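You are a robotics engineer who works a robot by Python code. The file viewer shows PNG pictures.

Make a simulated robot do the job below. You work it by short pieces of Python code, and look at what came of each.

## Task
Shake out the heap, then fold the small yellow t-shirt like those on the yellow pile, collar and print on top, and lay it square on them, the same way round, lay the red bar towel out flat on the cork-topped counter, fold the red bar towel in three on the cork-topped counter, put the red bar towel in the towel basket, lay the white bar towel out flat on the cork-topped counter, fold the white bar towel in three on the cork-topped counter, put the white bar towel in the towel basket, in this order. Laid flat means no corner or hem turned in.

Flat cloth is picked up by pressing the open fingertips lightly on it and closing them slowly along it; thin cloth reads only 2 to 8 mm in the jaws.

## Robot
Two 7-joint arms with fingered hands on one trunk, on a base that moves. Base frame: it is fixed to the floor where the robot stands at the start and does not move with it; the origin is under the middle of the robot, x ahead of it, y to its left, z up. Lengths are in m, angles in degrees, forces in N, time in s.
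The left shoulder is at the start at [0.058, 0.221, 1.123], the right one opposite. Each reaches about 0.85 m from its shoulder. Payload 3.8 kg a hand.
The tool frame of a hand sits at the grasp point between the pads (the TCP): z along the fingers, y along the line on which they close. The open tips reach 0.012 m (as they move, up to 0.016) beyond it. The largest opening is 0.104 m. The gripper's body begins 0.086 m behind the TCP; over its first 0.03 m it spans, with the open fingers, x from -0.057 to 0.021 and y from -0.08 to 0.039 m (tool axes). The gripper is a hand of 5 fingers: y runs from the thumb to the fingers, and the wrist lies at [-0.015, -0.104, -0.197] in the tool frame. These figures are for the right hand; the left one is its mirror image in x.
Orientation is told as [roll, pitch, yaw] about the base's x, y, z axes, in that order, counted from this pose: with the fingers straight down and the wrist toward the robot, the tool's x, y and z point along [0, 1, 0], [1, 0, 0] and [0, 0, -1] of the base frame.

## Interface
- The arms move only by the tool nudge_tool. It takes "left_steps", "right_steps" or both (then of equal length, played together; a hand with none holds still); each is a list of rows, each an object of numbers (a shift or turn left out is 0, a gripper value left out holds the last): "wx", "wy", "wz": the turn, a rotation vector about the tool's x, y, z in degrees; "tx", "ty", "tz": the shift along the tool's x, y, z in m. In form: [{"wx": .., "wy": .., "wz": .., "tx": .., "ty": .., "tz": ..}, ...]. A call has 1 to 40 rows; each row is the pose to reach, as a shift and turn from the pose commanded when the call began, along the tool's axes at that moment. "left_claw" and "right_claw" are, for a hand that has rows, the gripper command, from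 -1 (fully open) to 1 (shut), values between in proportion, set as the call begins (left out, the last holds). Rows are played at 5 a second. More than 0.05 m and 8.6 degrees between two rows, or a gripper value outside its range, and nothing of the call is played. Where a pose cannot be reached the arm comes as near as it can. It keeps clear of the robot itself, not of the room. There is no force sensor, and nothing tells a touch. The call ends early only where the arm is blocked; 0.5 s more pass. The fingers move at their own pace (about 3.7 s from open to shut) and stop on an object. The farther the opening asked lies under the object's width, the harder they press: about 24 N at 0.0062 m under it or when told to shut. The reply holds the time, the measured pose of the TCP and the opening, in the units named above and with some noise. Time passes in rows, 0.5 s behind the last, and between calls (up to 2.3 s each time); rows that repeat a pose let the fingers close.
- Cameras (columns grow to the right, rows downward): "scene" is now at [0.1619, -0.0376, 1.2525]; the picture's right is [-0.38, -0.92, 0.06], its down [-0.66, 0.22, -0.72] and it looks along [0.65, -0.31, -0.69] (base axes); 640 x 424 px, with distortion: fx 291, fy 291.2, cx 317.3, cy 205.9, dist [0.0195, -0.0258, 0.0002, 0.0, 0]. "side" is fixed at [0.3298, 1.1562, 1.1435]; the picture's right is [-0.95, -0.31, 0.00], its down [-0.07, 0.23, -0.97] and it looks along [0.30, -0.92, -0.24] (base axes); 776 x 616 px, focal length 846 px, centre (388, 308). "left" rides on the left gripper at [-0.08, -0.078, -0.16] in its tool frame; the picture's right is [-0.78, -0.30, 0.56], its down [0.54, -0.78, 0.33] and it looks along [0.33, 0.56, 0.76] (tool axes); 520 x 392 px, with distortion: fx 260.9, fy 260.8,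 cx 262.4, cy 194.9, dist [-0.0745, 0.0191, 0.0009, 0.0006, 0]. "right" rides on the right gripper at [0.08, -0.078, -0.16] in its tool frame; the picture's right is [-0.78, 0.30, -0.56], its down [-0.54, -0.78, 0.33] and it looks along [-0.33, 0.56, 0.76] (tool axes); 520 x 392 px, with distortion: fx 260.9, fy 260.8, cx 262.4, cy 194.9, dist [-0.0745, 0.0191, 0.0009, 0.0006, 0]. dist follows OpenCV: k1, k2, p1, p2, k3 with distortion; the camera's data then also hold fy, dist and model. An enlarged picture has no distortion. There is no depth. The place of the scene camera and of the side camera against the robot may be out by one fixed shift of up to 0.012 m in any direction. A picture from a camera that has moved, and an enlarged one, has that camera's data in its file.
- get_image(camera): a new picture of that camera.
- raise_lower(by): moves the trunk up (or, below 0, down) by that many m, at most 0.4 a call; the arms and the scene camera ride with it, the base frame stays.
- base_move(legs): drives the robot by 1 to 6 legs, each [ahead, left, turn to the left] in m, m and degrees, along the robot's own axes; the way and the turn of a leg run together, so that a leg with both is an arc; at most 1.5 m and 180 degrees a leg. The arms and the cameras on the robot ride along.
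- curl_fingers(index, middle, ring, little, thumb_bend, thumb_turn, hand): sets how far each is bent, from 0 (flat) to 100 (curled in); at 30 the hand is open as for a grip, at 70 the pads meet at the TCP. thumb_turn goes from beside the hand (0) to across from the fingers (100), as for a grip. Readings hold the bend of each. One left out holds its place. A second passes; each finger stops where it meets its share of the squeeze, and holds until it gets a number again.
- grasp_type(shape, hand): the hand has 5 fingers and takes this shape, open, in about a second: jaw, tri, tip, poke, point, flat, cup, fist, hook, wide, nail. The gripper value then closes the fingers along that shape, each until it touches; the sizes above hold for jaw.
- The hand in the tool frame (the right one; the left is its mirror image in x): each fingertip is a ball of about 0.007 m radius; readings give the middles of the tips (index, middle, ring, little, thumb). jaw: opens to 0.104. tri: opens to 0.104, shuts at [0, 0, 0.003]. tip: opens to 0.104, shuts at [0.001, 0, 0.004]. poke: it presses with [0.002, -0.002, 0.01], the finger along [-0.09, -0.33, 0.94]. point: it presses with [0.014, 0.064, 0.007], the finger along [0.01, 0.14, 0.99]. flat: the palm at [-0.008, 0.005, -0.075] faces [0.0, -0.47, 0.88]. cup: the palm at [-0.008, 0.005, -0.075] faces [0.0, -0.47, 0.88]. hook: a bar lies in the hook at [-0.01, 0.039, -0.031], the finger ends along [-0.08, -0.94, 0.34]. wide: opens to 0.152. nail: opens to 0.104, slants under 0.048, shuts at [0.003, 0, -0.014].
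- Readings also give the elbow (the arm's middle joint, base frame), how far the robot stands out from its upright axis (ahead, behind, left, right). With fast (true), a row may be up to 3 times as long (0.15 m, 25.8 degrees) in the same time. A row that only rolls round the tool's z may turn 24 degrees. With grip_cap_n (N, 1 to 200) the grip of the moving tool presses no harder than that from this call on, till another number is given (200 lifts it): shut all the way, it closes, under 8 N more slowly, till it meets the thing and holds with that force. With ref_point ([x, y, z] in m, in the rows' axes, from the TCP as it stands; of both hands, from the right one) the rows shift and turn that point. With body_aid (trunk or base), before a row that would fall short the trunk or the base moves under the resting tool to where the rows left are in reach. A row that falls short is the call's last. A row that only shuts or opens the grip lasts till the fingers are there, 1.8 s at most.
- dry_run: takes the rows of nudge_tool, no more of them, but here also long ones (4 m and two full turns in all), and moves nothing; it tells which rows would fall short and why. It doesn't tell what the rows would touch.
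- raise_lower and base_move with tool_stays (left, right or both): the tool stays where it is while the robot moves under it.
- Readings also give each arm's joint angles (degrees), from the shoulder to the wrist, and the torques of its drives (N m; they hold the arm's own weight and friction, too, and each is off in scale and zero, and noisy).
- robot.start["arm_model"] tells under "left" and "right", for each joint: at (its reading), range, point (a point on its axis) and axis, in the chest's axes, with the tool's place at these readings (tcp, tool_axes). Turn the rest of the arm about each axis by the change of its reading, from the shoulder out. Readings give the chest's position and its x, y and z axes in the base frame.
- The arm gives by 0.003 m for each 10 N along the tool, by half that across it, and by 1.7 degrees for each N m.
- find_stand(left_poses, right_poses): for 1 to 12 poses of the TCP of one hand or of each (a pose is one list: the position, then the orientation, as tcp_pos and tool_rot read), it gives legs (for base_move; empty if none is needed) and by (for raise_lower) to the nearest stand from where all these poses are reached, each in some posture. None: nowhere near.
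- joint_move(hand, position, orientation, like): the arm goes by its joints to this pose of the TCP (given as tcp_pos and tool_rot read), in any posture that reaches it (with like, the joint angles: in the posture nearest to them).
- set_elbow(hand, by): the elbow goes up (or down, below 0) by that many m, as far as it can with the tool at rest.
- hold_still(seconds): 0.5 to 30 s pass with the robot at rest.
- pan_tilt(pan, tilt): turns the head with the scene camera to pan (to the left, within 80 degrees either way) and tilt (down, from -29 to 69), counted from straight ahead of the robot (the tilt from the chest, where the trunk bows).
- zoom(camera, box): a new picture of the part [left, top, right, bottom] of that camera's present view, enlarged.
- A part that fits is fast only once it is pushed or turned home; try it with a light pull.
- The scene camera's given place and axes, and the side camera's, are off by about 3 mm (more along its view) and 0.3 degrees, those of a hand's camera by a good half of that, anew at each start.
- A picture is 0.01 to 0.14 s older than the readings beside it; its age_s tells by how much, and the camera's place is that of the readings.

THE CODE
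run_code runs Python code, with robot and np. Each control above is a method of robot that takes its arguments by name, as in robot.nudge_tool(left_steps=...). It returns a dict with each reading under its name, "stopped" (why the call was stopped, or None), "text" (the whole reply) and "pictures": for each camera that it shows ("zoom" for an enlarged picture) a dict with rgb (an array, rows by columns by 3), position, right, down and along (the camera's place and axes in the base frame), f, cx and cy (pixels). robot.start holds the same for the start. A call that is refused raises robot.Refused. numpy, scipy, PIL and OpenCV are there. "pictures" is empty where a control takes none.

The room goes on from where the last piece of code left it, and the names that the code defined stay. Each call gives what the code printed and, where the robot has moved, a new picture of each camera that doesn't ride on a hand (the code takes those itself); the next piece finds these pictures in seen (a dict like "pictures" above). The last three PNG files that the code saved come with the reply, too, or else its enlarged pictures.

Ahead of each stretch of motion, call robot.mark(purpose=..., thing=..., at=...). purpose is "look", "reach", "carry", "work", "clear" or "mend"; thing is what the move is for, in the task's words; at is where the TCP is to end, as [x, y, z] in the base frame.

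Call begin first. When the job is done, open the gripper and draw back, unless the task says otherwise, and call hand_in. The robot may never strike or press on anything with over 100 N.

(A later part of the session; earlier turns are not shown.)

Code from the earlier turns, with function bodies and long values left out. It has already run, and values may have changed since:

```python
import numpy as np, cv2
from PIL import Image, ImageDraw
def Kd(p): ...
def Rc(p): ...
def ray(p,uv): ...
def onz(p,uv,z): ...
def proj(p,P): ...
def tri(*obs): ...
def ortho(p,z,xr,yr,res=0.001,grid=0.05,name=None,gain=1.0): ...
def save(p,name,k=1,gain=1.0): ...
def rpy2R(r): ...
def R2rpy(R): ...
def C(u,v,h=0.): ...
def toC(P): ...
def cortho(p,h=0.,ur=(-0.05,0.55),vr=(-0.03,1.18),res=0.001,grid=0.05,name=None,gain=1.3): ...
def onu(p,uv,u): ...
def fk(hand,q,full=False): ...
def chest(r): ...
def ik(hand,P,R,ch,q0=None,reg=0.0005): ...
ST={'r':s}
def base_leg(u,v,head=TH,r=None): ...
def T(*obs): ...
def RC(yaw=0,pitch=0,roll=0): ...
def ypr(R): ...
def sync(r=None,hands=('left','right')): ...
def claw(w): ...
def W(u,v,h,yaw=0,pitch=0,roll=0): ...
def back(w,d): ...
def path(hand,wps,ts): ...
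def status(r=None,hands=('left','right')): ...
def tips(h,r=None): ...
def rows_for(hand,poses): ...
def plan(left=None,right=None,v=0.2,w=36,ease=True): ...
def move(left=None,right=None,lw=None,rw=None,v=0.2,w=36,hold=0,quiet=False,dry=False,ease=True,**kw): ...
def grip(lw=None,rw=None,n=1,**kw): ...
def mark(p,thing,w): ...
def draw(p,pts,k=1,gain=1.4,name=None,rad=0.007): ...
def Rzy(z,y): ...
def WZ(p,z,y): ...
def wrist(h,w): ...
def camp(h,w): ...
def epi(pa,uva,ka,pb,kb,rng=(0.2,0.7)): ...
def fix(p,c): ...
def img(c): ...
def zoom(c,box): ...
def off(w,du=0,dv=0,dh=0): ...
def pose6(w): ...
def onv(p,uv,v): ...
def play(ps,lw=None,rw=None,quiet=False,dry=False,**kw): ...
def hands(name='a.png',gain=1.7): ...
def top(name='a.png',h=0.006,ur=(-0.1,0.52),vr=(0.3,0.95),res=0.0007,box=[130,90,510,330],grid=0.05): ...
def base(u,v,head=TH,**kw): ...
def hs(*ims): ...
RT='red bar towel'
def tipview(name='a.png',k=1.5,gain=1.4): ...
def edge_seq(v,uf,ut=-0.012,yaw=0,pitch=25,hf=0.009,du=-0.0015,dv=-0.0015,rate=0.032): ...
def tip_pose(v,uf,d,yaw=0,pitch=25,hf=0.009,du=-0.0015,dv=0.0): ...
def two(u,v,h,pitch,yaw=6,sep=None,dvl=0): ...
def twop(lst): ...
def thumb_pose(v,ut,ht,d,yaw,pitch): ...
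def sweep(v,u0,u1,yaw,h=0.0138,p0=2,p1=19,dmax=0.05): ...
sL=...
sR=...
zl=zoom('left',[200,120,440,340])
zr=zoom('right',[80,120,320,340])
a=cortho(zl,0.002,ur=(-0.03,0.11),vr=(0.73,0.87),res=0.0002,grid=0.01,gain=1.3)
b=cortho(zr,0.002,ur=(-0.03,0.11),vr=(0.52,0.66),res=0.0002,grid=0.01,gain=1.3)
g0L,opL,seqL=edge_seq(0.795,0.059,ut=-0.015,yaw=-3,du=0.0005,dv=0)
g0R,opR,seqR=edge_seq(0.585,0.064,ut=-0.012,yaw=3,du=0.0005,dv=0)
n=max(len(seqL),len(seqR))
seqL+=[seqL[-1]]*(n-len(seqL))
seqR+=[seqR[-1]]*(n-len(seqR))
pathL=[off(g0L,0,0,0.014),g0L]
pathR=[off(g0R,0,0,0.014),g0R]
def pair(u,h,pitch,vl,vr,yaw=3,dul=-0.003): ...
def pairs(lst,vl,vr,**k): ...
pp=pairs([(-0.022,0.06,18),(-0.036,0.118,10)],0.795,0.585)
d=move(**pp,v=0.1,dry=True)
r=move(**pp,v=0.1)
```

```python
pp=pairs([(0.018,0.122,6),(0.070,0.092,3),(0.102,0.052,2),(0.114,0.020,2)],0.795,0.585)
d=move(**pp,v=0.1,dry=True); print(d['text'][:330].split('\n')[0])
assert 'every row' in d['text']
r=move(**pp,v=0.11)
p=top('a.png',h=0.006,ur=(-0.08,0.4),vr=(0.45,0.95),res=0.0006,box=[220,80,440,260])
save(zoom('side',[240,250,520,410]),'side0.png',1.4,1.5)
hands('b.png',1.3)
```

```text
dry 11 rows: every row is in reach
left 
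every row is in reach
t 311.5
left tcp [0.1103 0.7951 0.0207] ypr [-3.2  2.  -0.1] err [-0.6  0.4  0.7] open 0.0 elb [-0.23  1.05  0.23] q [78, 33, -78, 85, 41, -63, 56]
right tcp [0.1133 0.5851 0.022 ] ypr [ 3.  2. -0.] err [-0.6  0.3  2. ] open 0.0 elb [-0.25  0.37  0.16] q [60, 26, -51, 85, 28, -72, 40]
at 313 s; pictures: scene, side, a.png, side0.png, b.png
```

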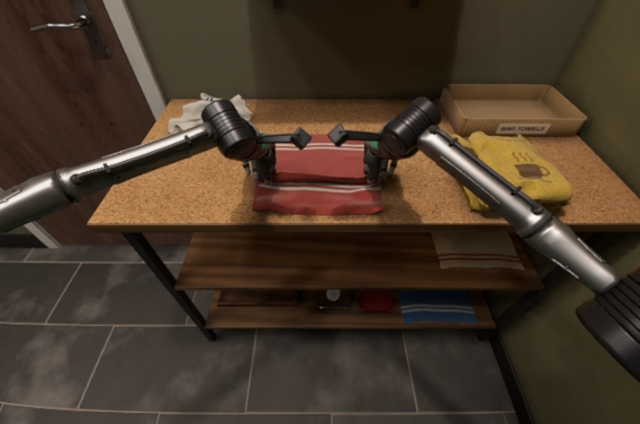

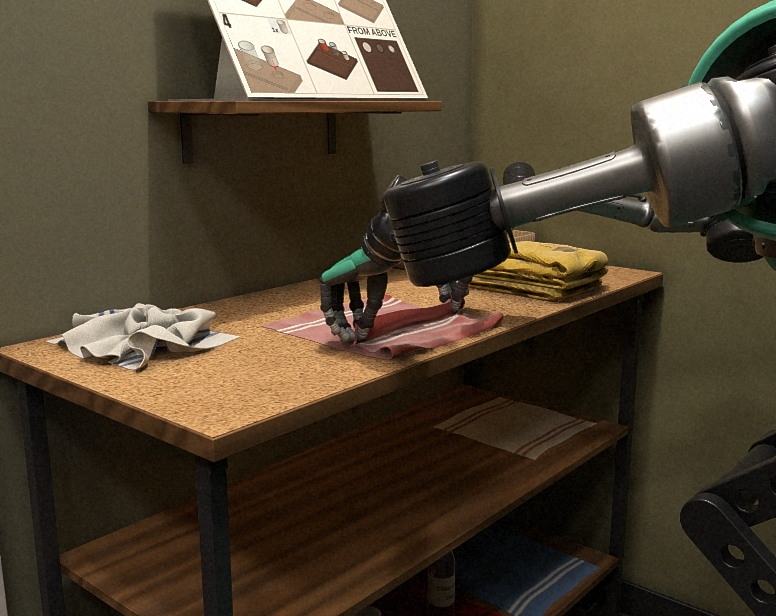

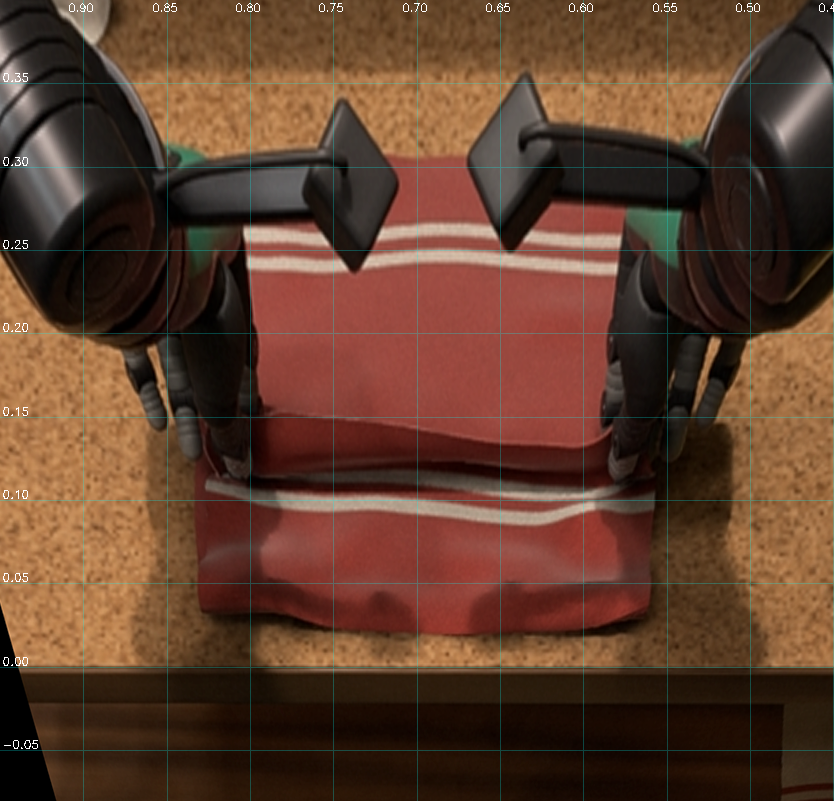

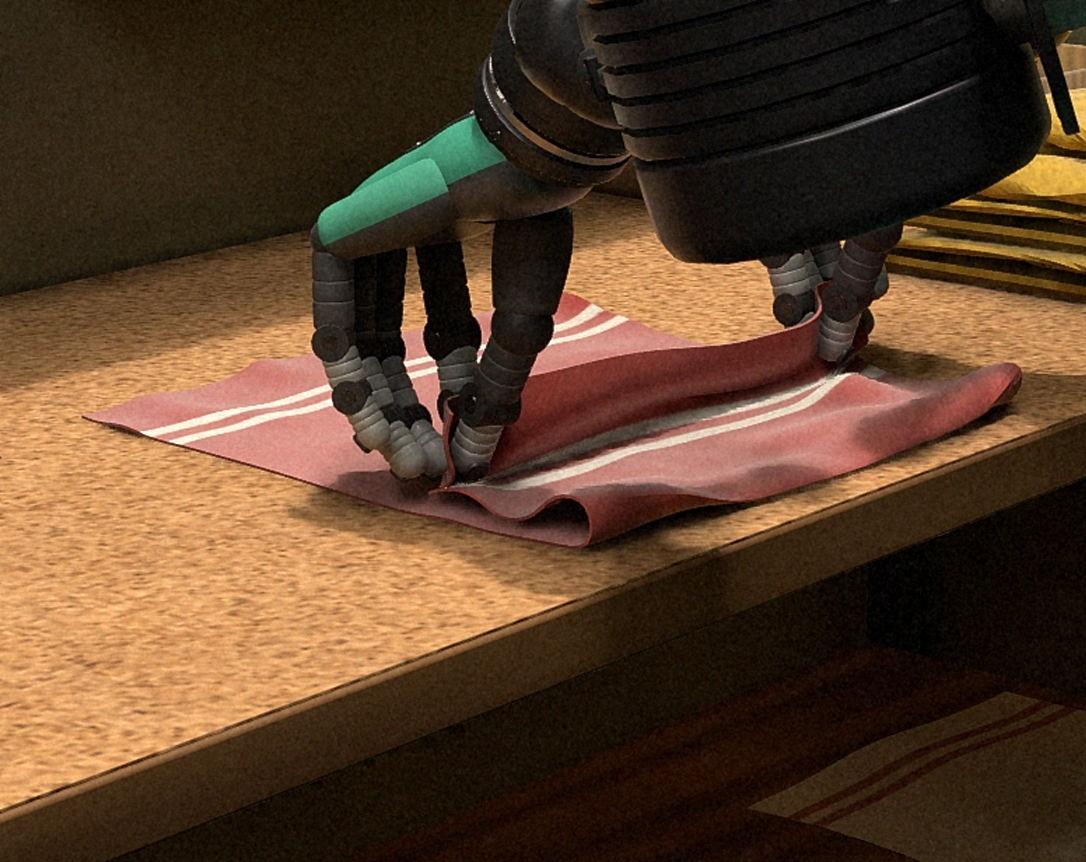

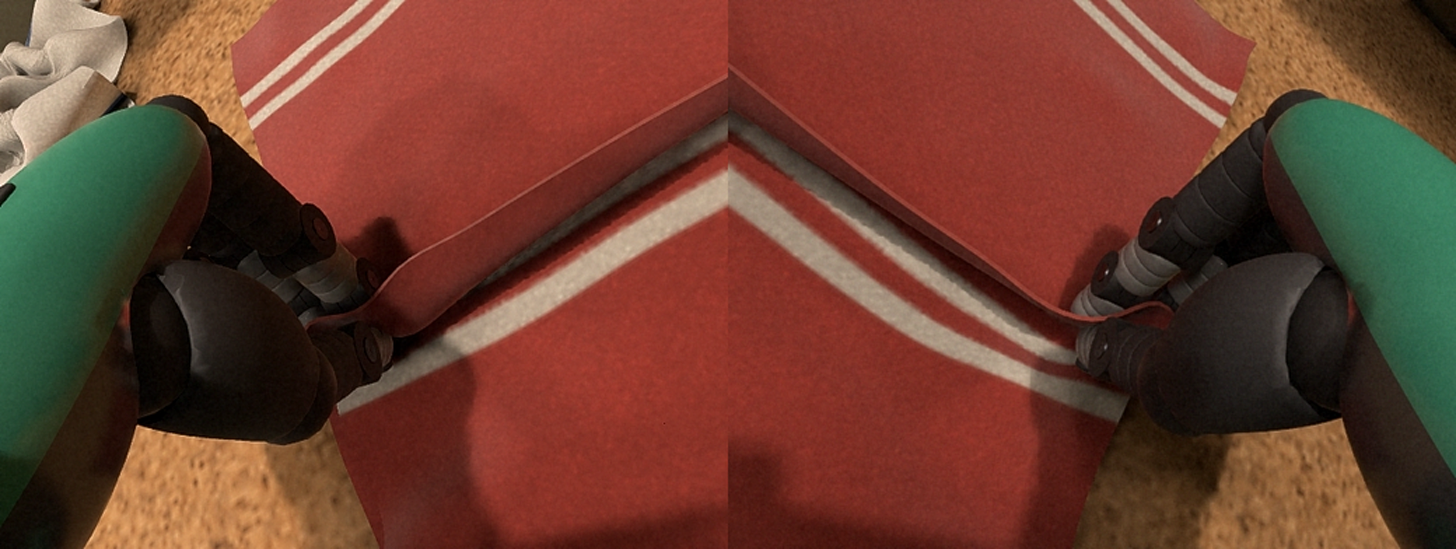

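```python
sL=sweep(0.795,0.103,0.142,-3,h=0.0155); sR=sweep(0.585,0.106,0.145,3,h=0.0155)
sL+=[off(sL[-1],-0.002,0,0.016),off(sL[-1],-0.02,0.0,0.036),off(sL[-1],-0.055,0.0,0.046)]
sR+=[off(sR[-1],-0.002,0,0.016),off(sR[-1],-0.02,0.0,0.036),off(sR[-1],-0.055,0.0,0.046)]
d=play({'left':sL,'right':sR},dry=True); print(d['text'][:330].split('\n')[0])
assert 'every row' in d['text']
mark('clear',RT,sR[-1])
r=play({'left':sL,'right':sR},lw=0.035,rw=0.035)
p=top('a.png',h=0.005,ur=(-0.08,0.4),vr=(0.45,0.95),res=0.0006,box=[220,80,440,260])
save(zoom('side',[240,250,520,410]),'side0.png',1.4,1.5)
save(np.hstack([img('left')['rgb'],img('right')['rgb']]),'b.png',1.5,1.2)
```

```text
dry 11 rows: every row is in reach
left 
every row is in reach
t 319.6
left tcp [0.108  0.793  0.0801] ypr [-3.1 19.   0. ] err [-1.6 -0.1  1.2] open 0.0361 elb [-0.25  1.08  0.24] q [77, 40, -77, 101, 22, -63, 68]
right tcp [0.1111 0.5861 0.0805] ypr [ 3.1 18.8  0.2] err [-1.3  0.5  1.6] open 0.0368 elb [-0.28  0.33  0.16] q [56, 33, -50, 101, 15, -67, 49]
at 320 s; pictures: scene, side, a.png, side0.png, b.png
```

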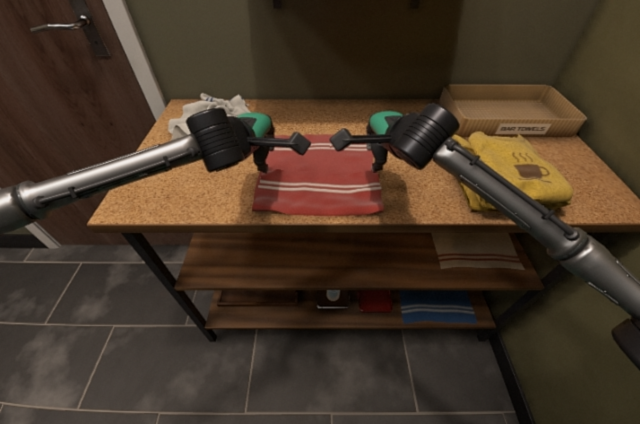

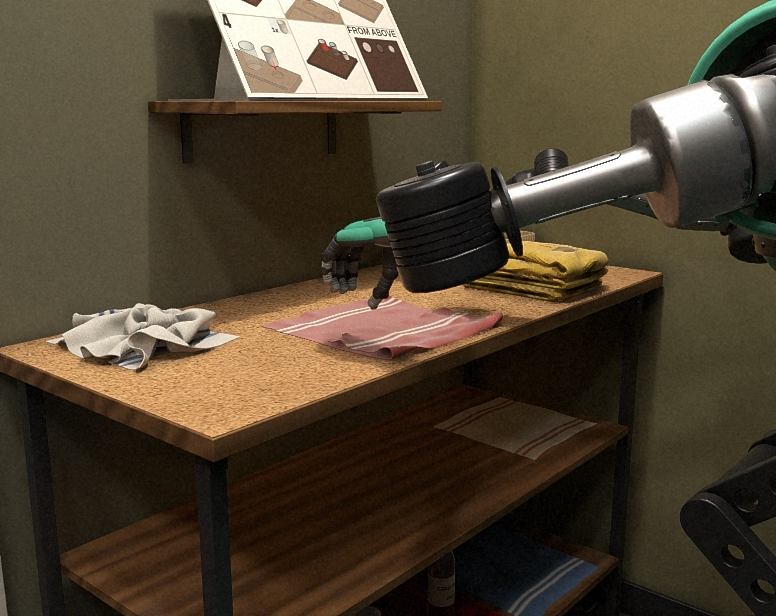

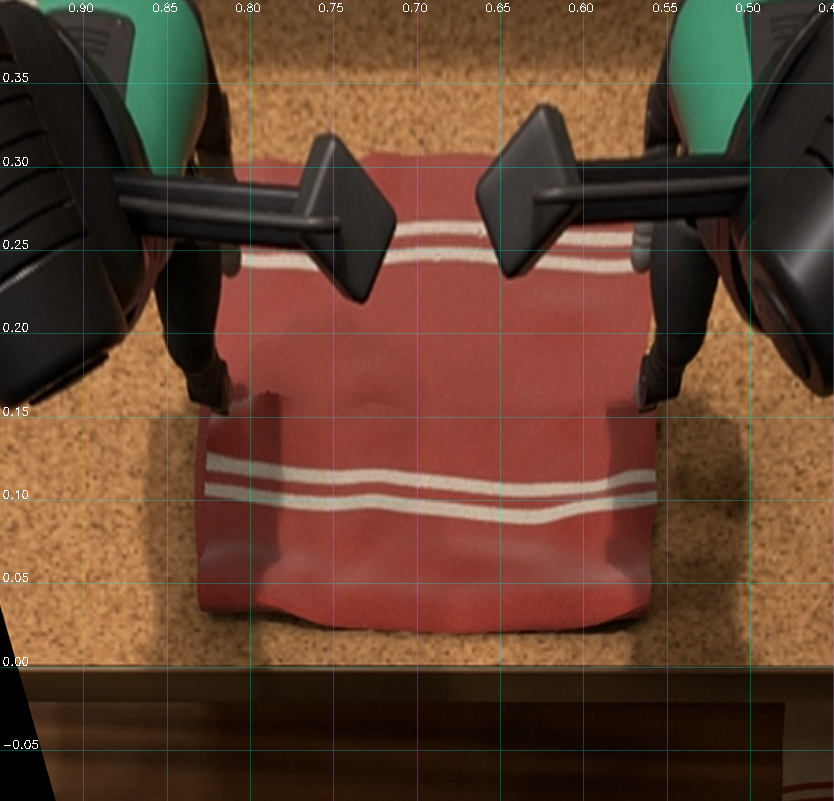

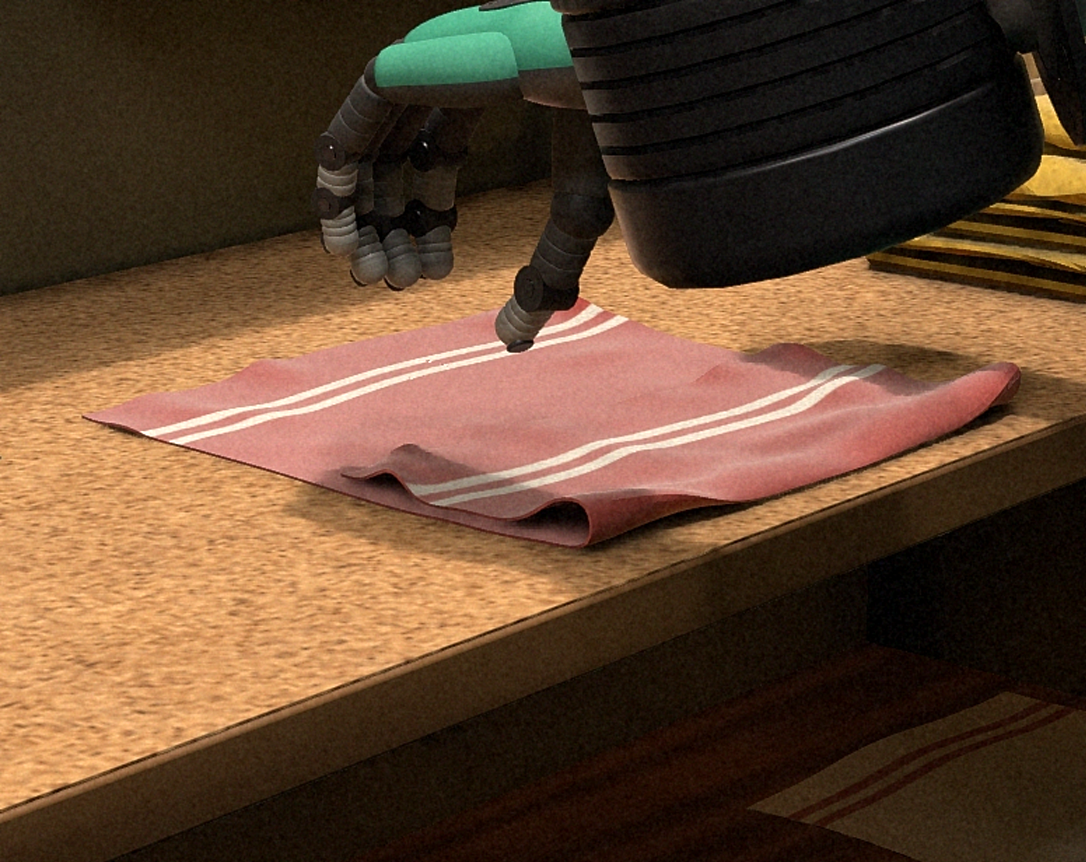

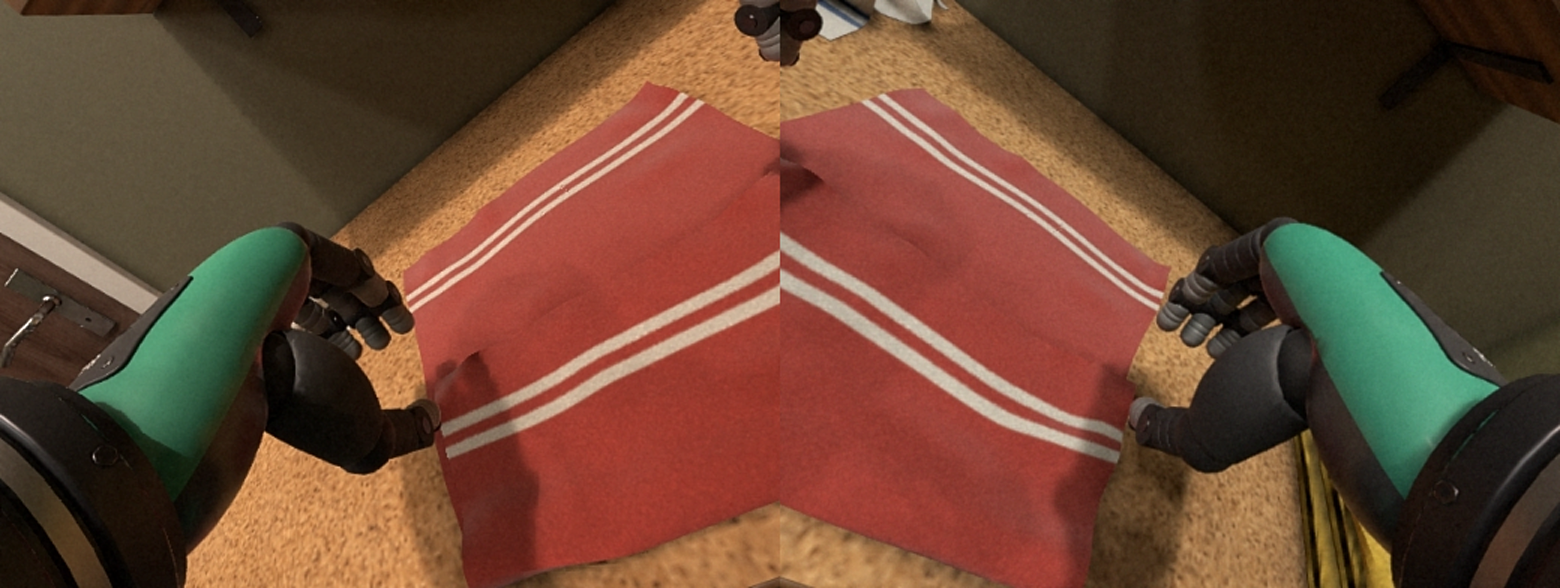

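```python
g0L,opL,seqL=edge_seq(0.797,0.061,ut=-0.015,yaw=-3,du=0.0008,dv=0,hf=0.010)
g0R,opR,seqR=edge_seq(0.585,0.062,ut=-0.012,yaw=3,du=0.0008,dv=0,hf=0.010)
n=max(len(seqL),len(seqR)); seqL+=[seqL[-1]]*(n-len(seqL)); seqR+=[seqR[-1]]*(n-len(seqR))
pathL=[off(g0L,0.012,0,0.058),off(g0L,0,0,0.025),g0L]; pathR=[off(g0R,0.012,0,0.058),off(g0R,0,0,0.025),g0R]
d=move(left=pathL+[seqL[-1]],right=pathR+[seqR[-1]],v=0.08,dry=True); print(d['text'][:330].split('\n')[0],opL,opR)
assert 'every row' in d['text']
mark('reach',RT,g0R)
r=move(left=pathL,right=pathR,lw=opL,rw=opR,v=[0.12,0.09,0.05])
print(tips('left')[[0,1,4]],tips('right')[[0,1,4]])
p=zoom('scene',[220,80,440,260]); a=cortho(p,0.004,ur=(-0.08,0.4),vr=(0.5,0.9),res=0.0006,grid=0.02)
mark('work',RT,seqR[-1])
r=play({'left':seqL[:3],'right':seqR[:3]},lw=opL-0.019,rw=opR-0.019)
print(tips('left')[[0,1,4]],tips('right')[[0,1,4]])
p=zoom('scene',[220,80,440,260]); b=cortho(p,0.004,ur=(-0.08,0.4),vr=(0.5,0.9),res=0.0006,grid=0.02)
Image.fromarray(np.hstack([a,b])).save('a.png')
save(np.hstack([zoom('left',[180,130,420,350])['rgb'],zoom('right',[100,130,340,350])['rgb']]),'b.png',1.5,1.3)
```

```text
dry 13 rows: every row is in reach
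left 
every row is in reach 0.06847180227776685 0.0662620180072993
t 322.4
left tcp [ 0.0219  0.7966 -0.0032] ypr [-2.8 25.3  0.1] err [-0.6 -0.2  1.4] open 0.0669 elb [-0.3   1.11  0.19] q [62, 47, -83, 115, -5, -65, 86]
right tcp [ 0.023   0.5847 -0.0024] ypr [ 3.1 25.2  0.2] err [-1.4  0.2  1.7] open 0.0644 elb [-0.35  0.3   0.12] q [37, 42, -54, 115, -8, -61, 66]
[[ 0.0601  0.7882  0.0104]
 [ 0.0622  0.806   0.0108]
 [-0.0137  0.798  -0.0236]] [[ 0.06    0.5924  0.0114]
 [ 0.0614  0.5757  0.0111]
 [-0.0119  0.5828 -0.0231]]
t 323.6
left tcp [1.380e-02 7.965e-01 2.000e-04] ypr [-2.8 25.2  0. ] err [-0.1 -0.5  0.7] open 0.0497 elb [-0.3   1.11  0.19] q [62, 48, -83, 117, -5, -66, 86]
right tcp [0.0152 0.5846 0.0011] ypr [ 3.  25.2  0.3] err [-0.6 -0.2  1.1] open 0.0444 elb [-0.36  0.29  0.12] q [36, 43, -54, 117, -8, -62, 66]
[[ 0.0428  0.7886  0.0095]
 [ 0.0478  0.8069  0.0113]
 [-0.0118  0.7984 -0.0155]] [[ 0.0433  0.593   0.0108]
 [ 0.0465  0.5752  0.0103]
 [-0.007   0.5836 -0.0131]]
at 324 s; pictures: scene, side, a.png, b.png
```

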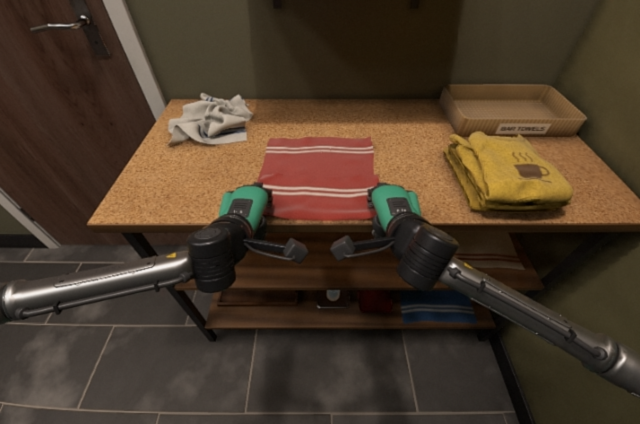

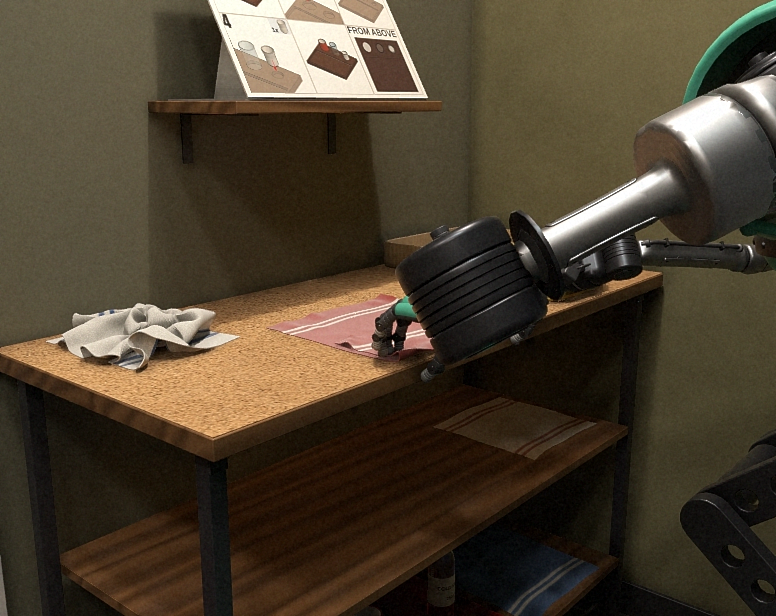

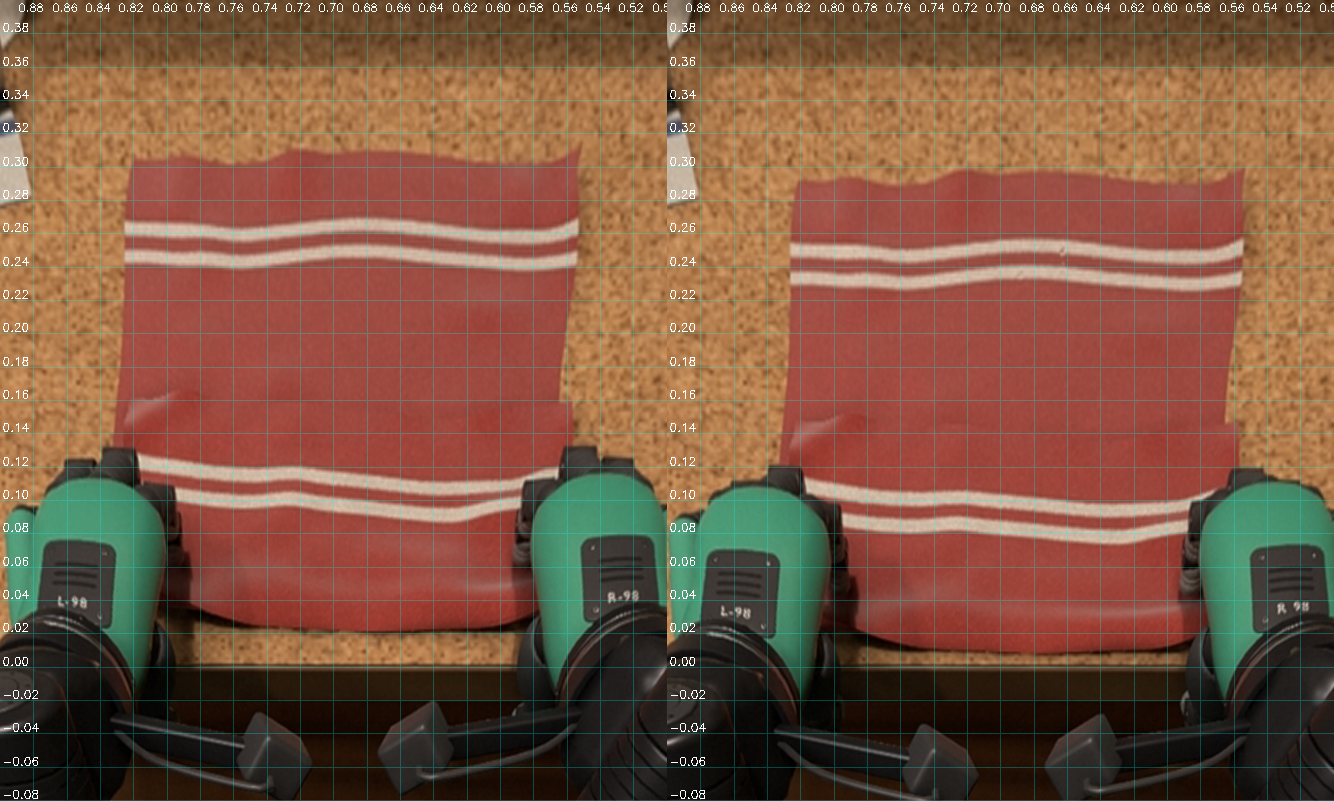

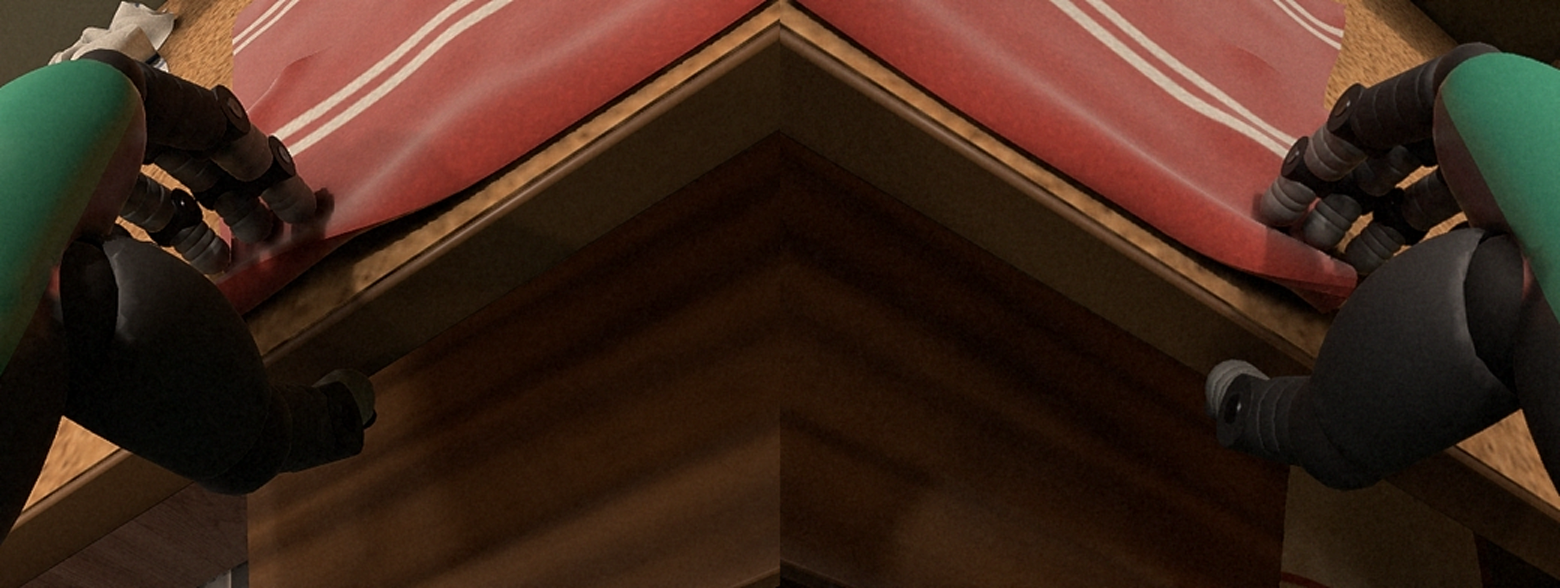

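```python
sl=[off(w,-0.002,0,0) for w in seqL[3:]]; sr=[off(w,-0.004,0,0) for w in seqR[3:]]
r=play({'left':sl,'right':sr},lw=0,rw=0)
print(tips('left')[[0,1,4]],tips('right')[[0,1,4]])
p=zoom('scene',[220,80,440,260]); b=cortho(p,0.004,ur=(-0.08,0.4),vr=(0.5,0.9),res=0.0006,grid=0.02,name='a.png')
save(np.hstack([zoom('left',[180,160,380,330])['rgb'],zoom('right',[140,160,340,330])['rgb']]),'b.png',1.5,1.3)
save(zoom('side',[280,280,520,410]),'side0.png',1.4,1.6)
```

```text
t 326.2
left tcp [-0.0133  0.7962  0.0124] ypr [-2.8 25.2  0.1] err [-1.1 -0.4  0.6] open 0.0 elb [-0.31  1.12  0.2 ] q [62, 50, -84, 123, -5, -70, 87]
right tcp [-0.0127  0.5844  0.0132] ypr [ 3.  25.2  0.3] err [-1.5 -0.1  1.4] open 0.0 elb [-0.37  0.28  0.13] q [33, 45, -53, 124, -9, -65, 67]
[[-0.0093  0.7899  0.0103]
 [-0.0039  0.8072  0.0113]
 [-0.0207  0.7957  0.0045]] [[-0.0061  0.5914  0.0106]
 [-0.0085  0.5736  0.0103]
 [-0.0201  0.5849  0.0045]]
at 327 s; pictures: scene, side, a.png, b.png, side0.png
```

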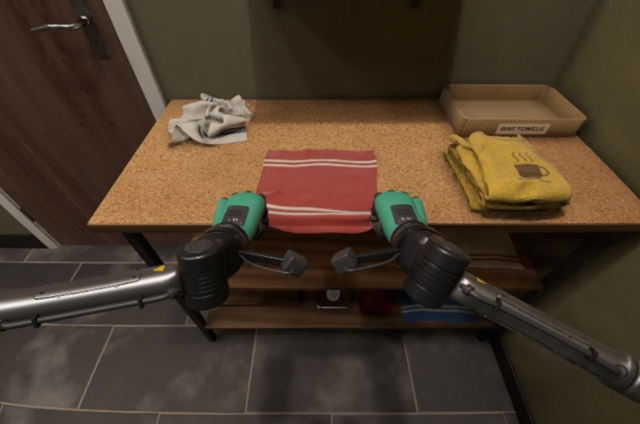

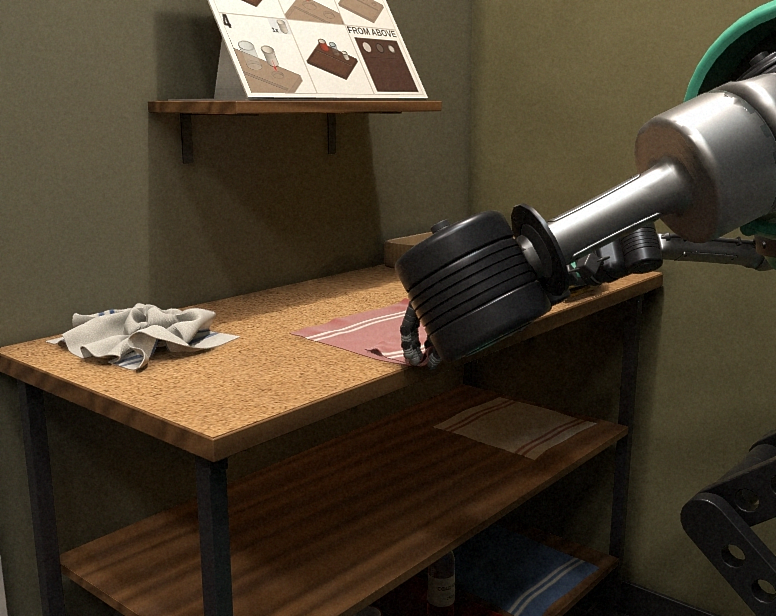

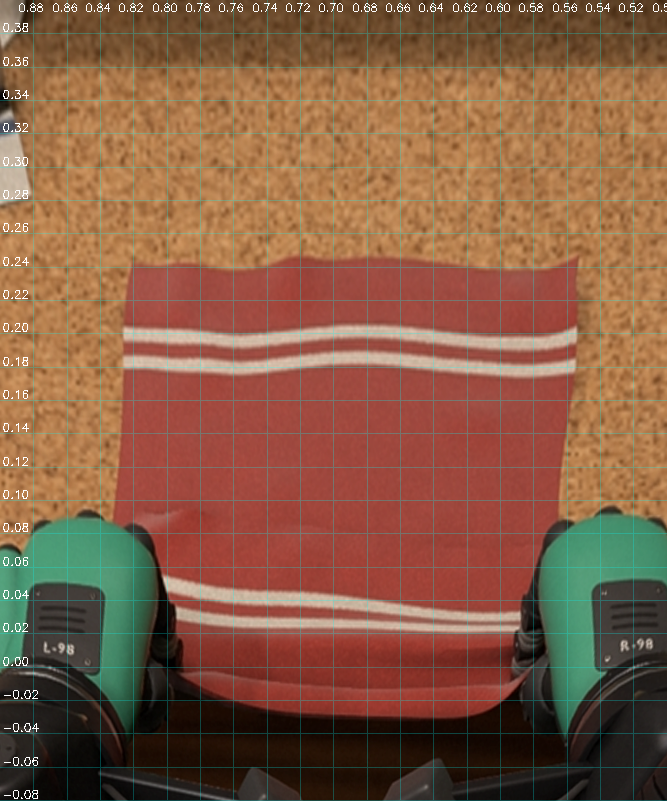

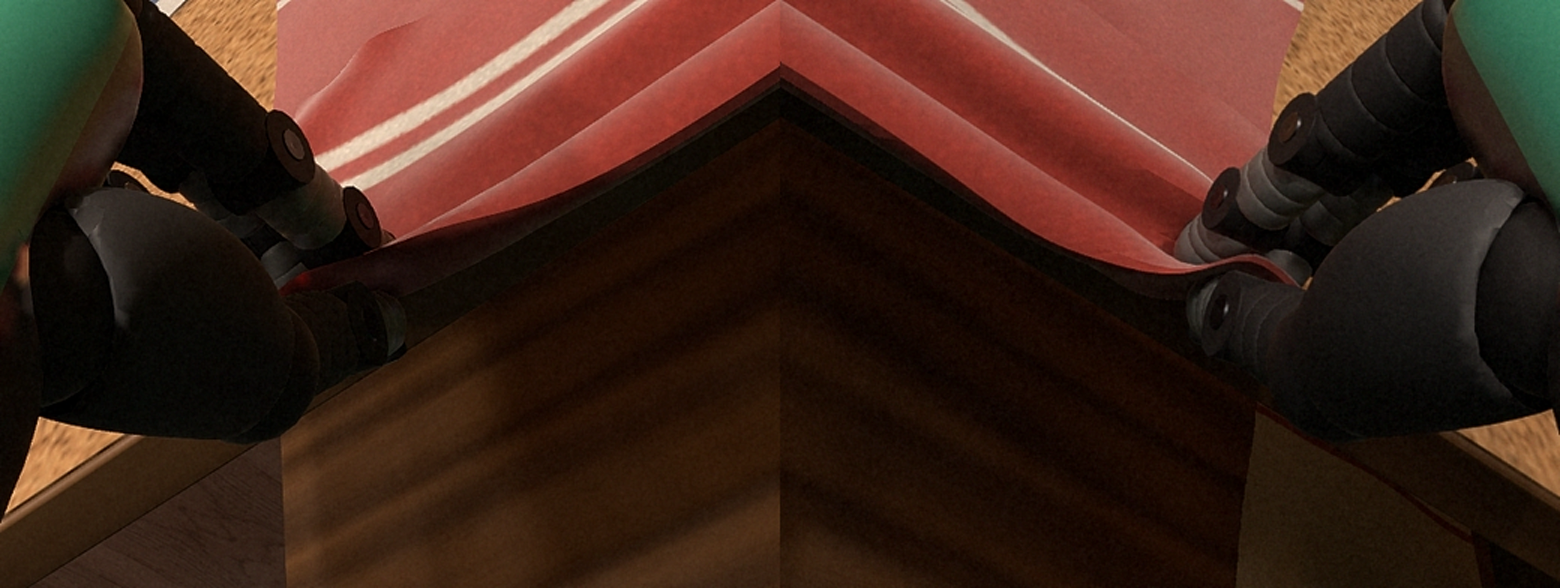

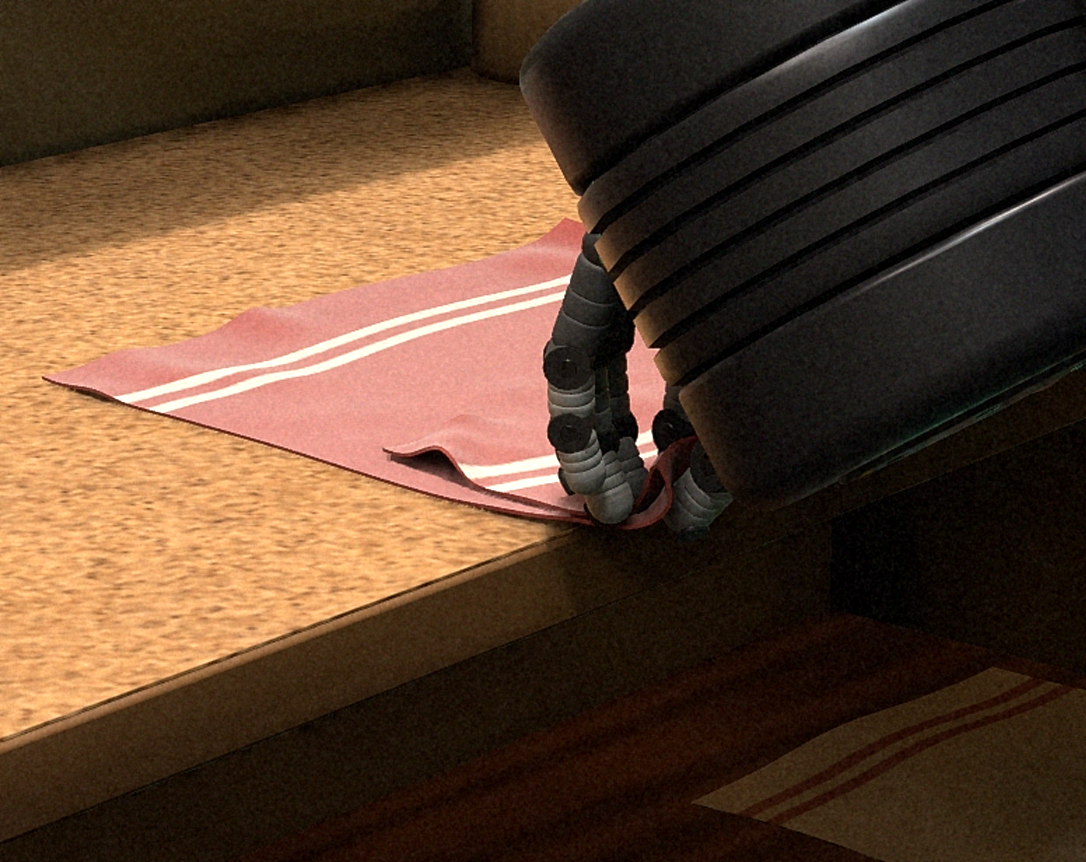

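```python
pp=pairs([(-0.016,0.06,18),(-0.014,0.116,9)],0.796,0.585,dul=-0.001)
d=move(**pp,v=0.1,dry=True); print(d['text'][:330].split('\n')[0])
assert 'every row' in d['text']
mark('work',RT,W(0.125,0.585,0.022))
r=move(**pp,v=0.1)
p=zoom('scene',[220,80,440,260]); b=cortho(p,0.003,ur=(-0.08,0.4),vr=(0.5,0.9),res=0.0006,grid=0.02,name='a.png')
zs=zoom('side',[280,230,560,410]); save(zs,'side0.png',1.4,1.6)
save(np.hstack([img('left')['rgb'],img('right')['rgb']]),'b.png',1.5,1.2)
```

```text
dry 7 rows: every row is in reach
left 
every row is in reach
t 328.7
left tcp [-0.0162  0.7954  0.1159] ypr [-3.1  9.2 -0.1] err [-1.3 -0.1 -0.1] open 0.0 elb [-0.27  1.12  0.25] q [77, 49, -72, 125, 35, -82, 70]
right tcp [-0.0147  0.5842  0.117 ] ypr [3.  8.9 0.1] err [-1.  -0.5  1. ] open 0.0 elb [-0.3   0.3   0.16] q [51, 40, -44, 125, 25, -90, 52]
at 329 s; pictures: scene, side, a.png, side0.png, b.png
```

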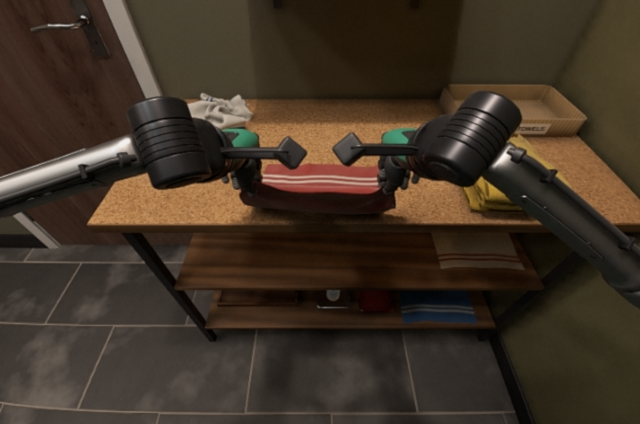

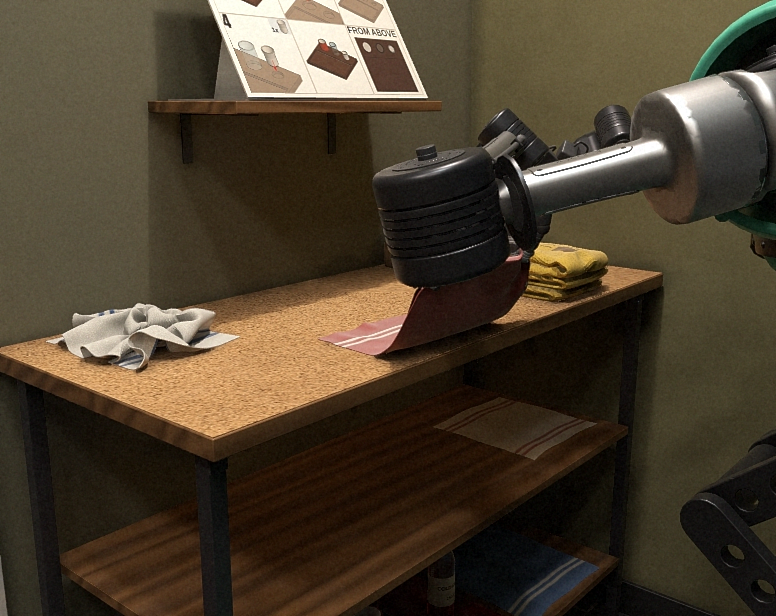

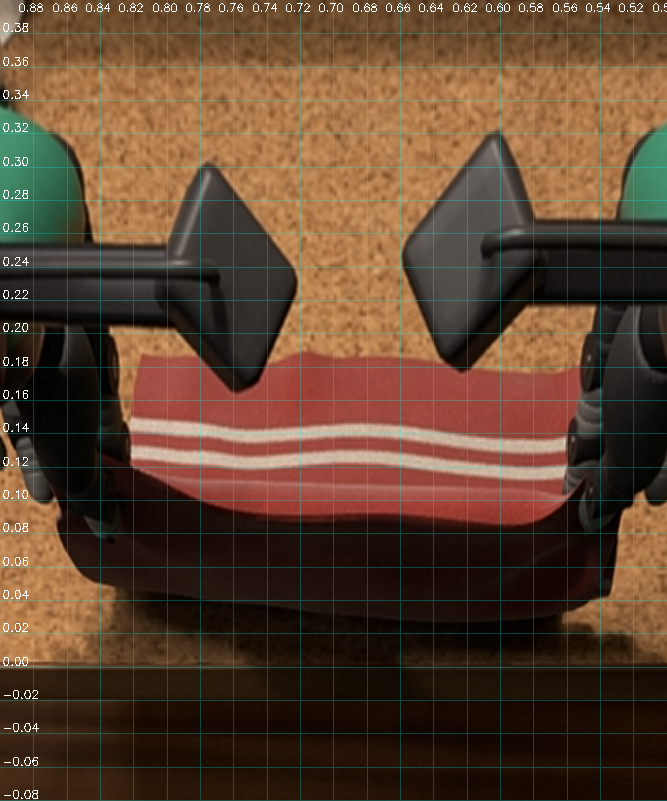

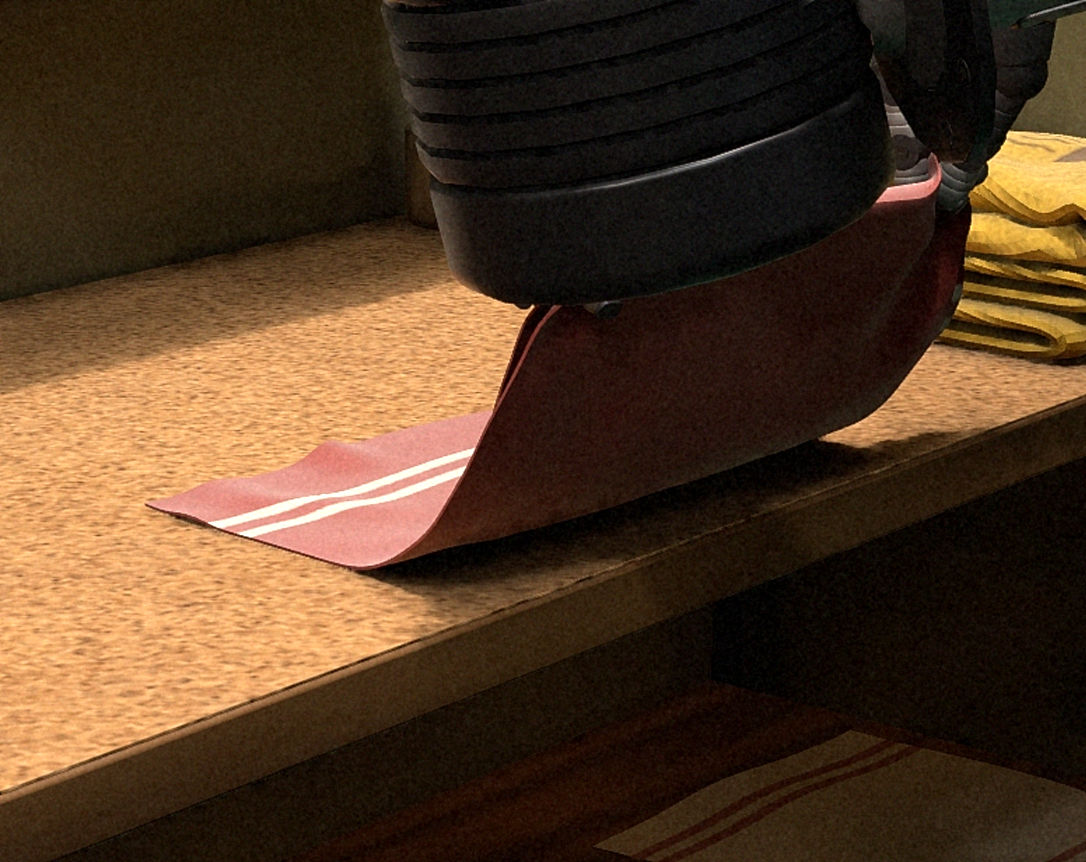

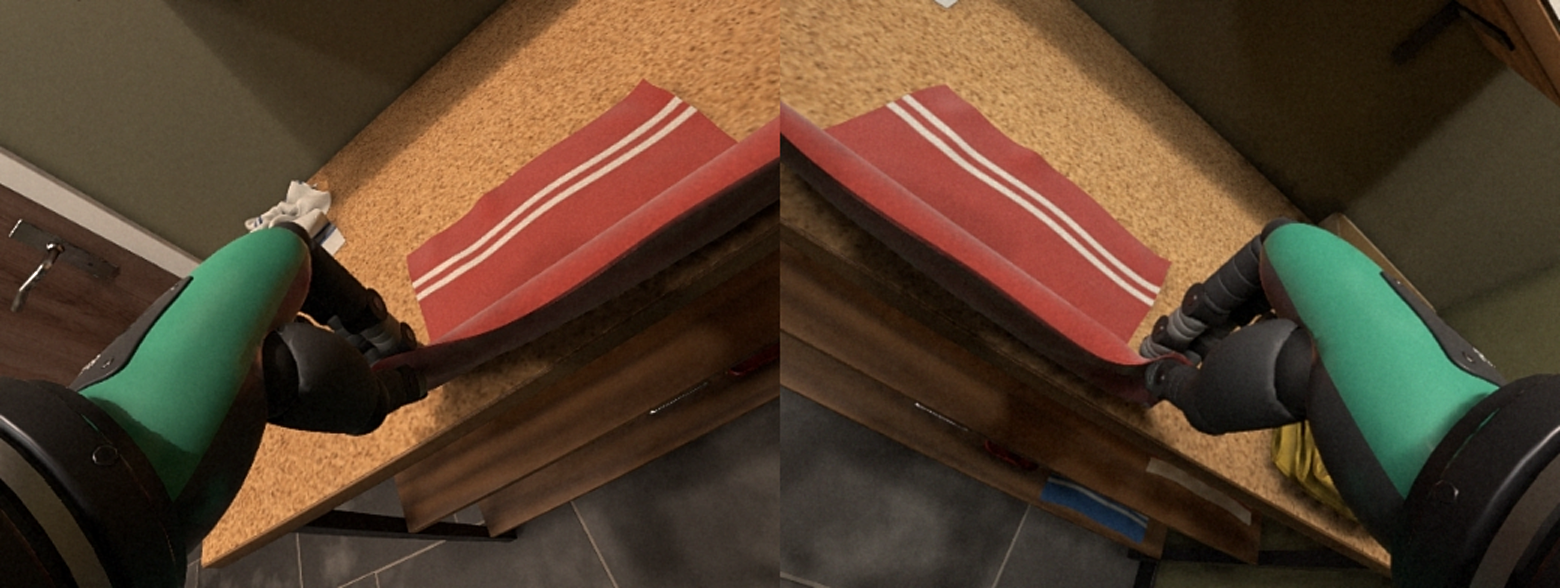

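```python
pp=pairs([(0.032,0.115,6),(0.082,0.094,3),(0.122,0.056,2),(0.140,0.024,2)],0.793,0.582,dul=0.005)
d=move(**pp,v=0.1,dry=True); print(d['text'][:330].split('\n')[0])
assert 'every row' in d['text']
r=move(**pp,v=0.10)
p=zoom('scene',[220,80,440,260]); b=cortho(p,0.008,ur=(-0.08,0.3),vr=(0.5,0.9),res=0.0005,grid=0.02,name='a.png')
zs=zoom('side',[290,270,520,390]); save(zs,'side0.png',1.5,1.6)
hands('b.png',1.3)
```

```text
dry 11 rows: every row is in reach
left 
every row is in reach
t 331.5
left tcp [0.1442 0.7929 0.0242] ypr [-3.1  2.   0.1] err [-0.8  0.2  0.2] open 0.0 elb [-0.22  1.02  0.23] q [77, 27, -74, 75, 41, -62, 49]
right tcp [0.1395 0.5822 0.0256] ypr [3.2 2.2 0. ] err [-0.4  0.4  1.6] open 0.0 elb [-0.24  0.38  0.17] q [62, 23, -48, 78, 28, -70, 36]
at 331 s; pictures: scene, side, a.png, side0.png, b.png
```

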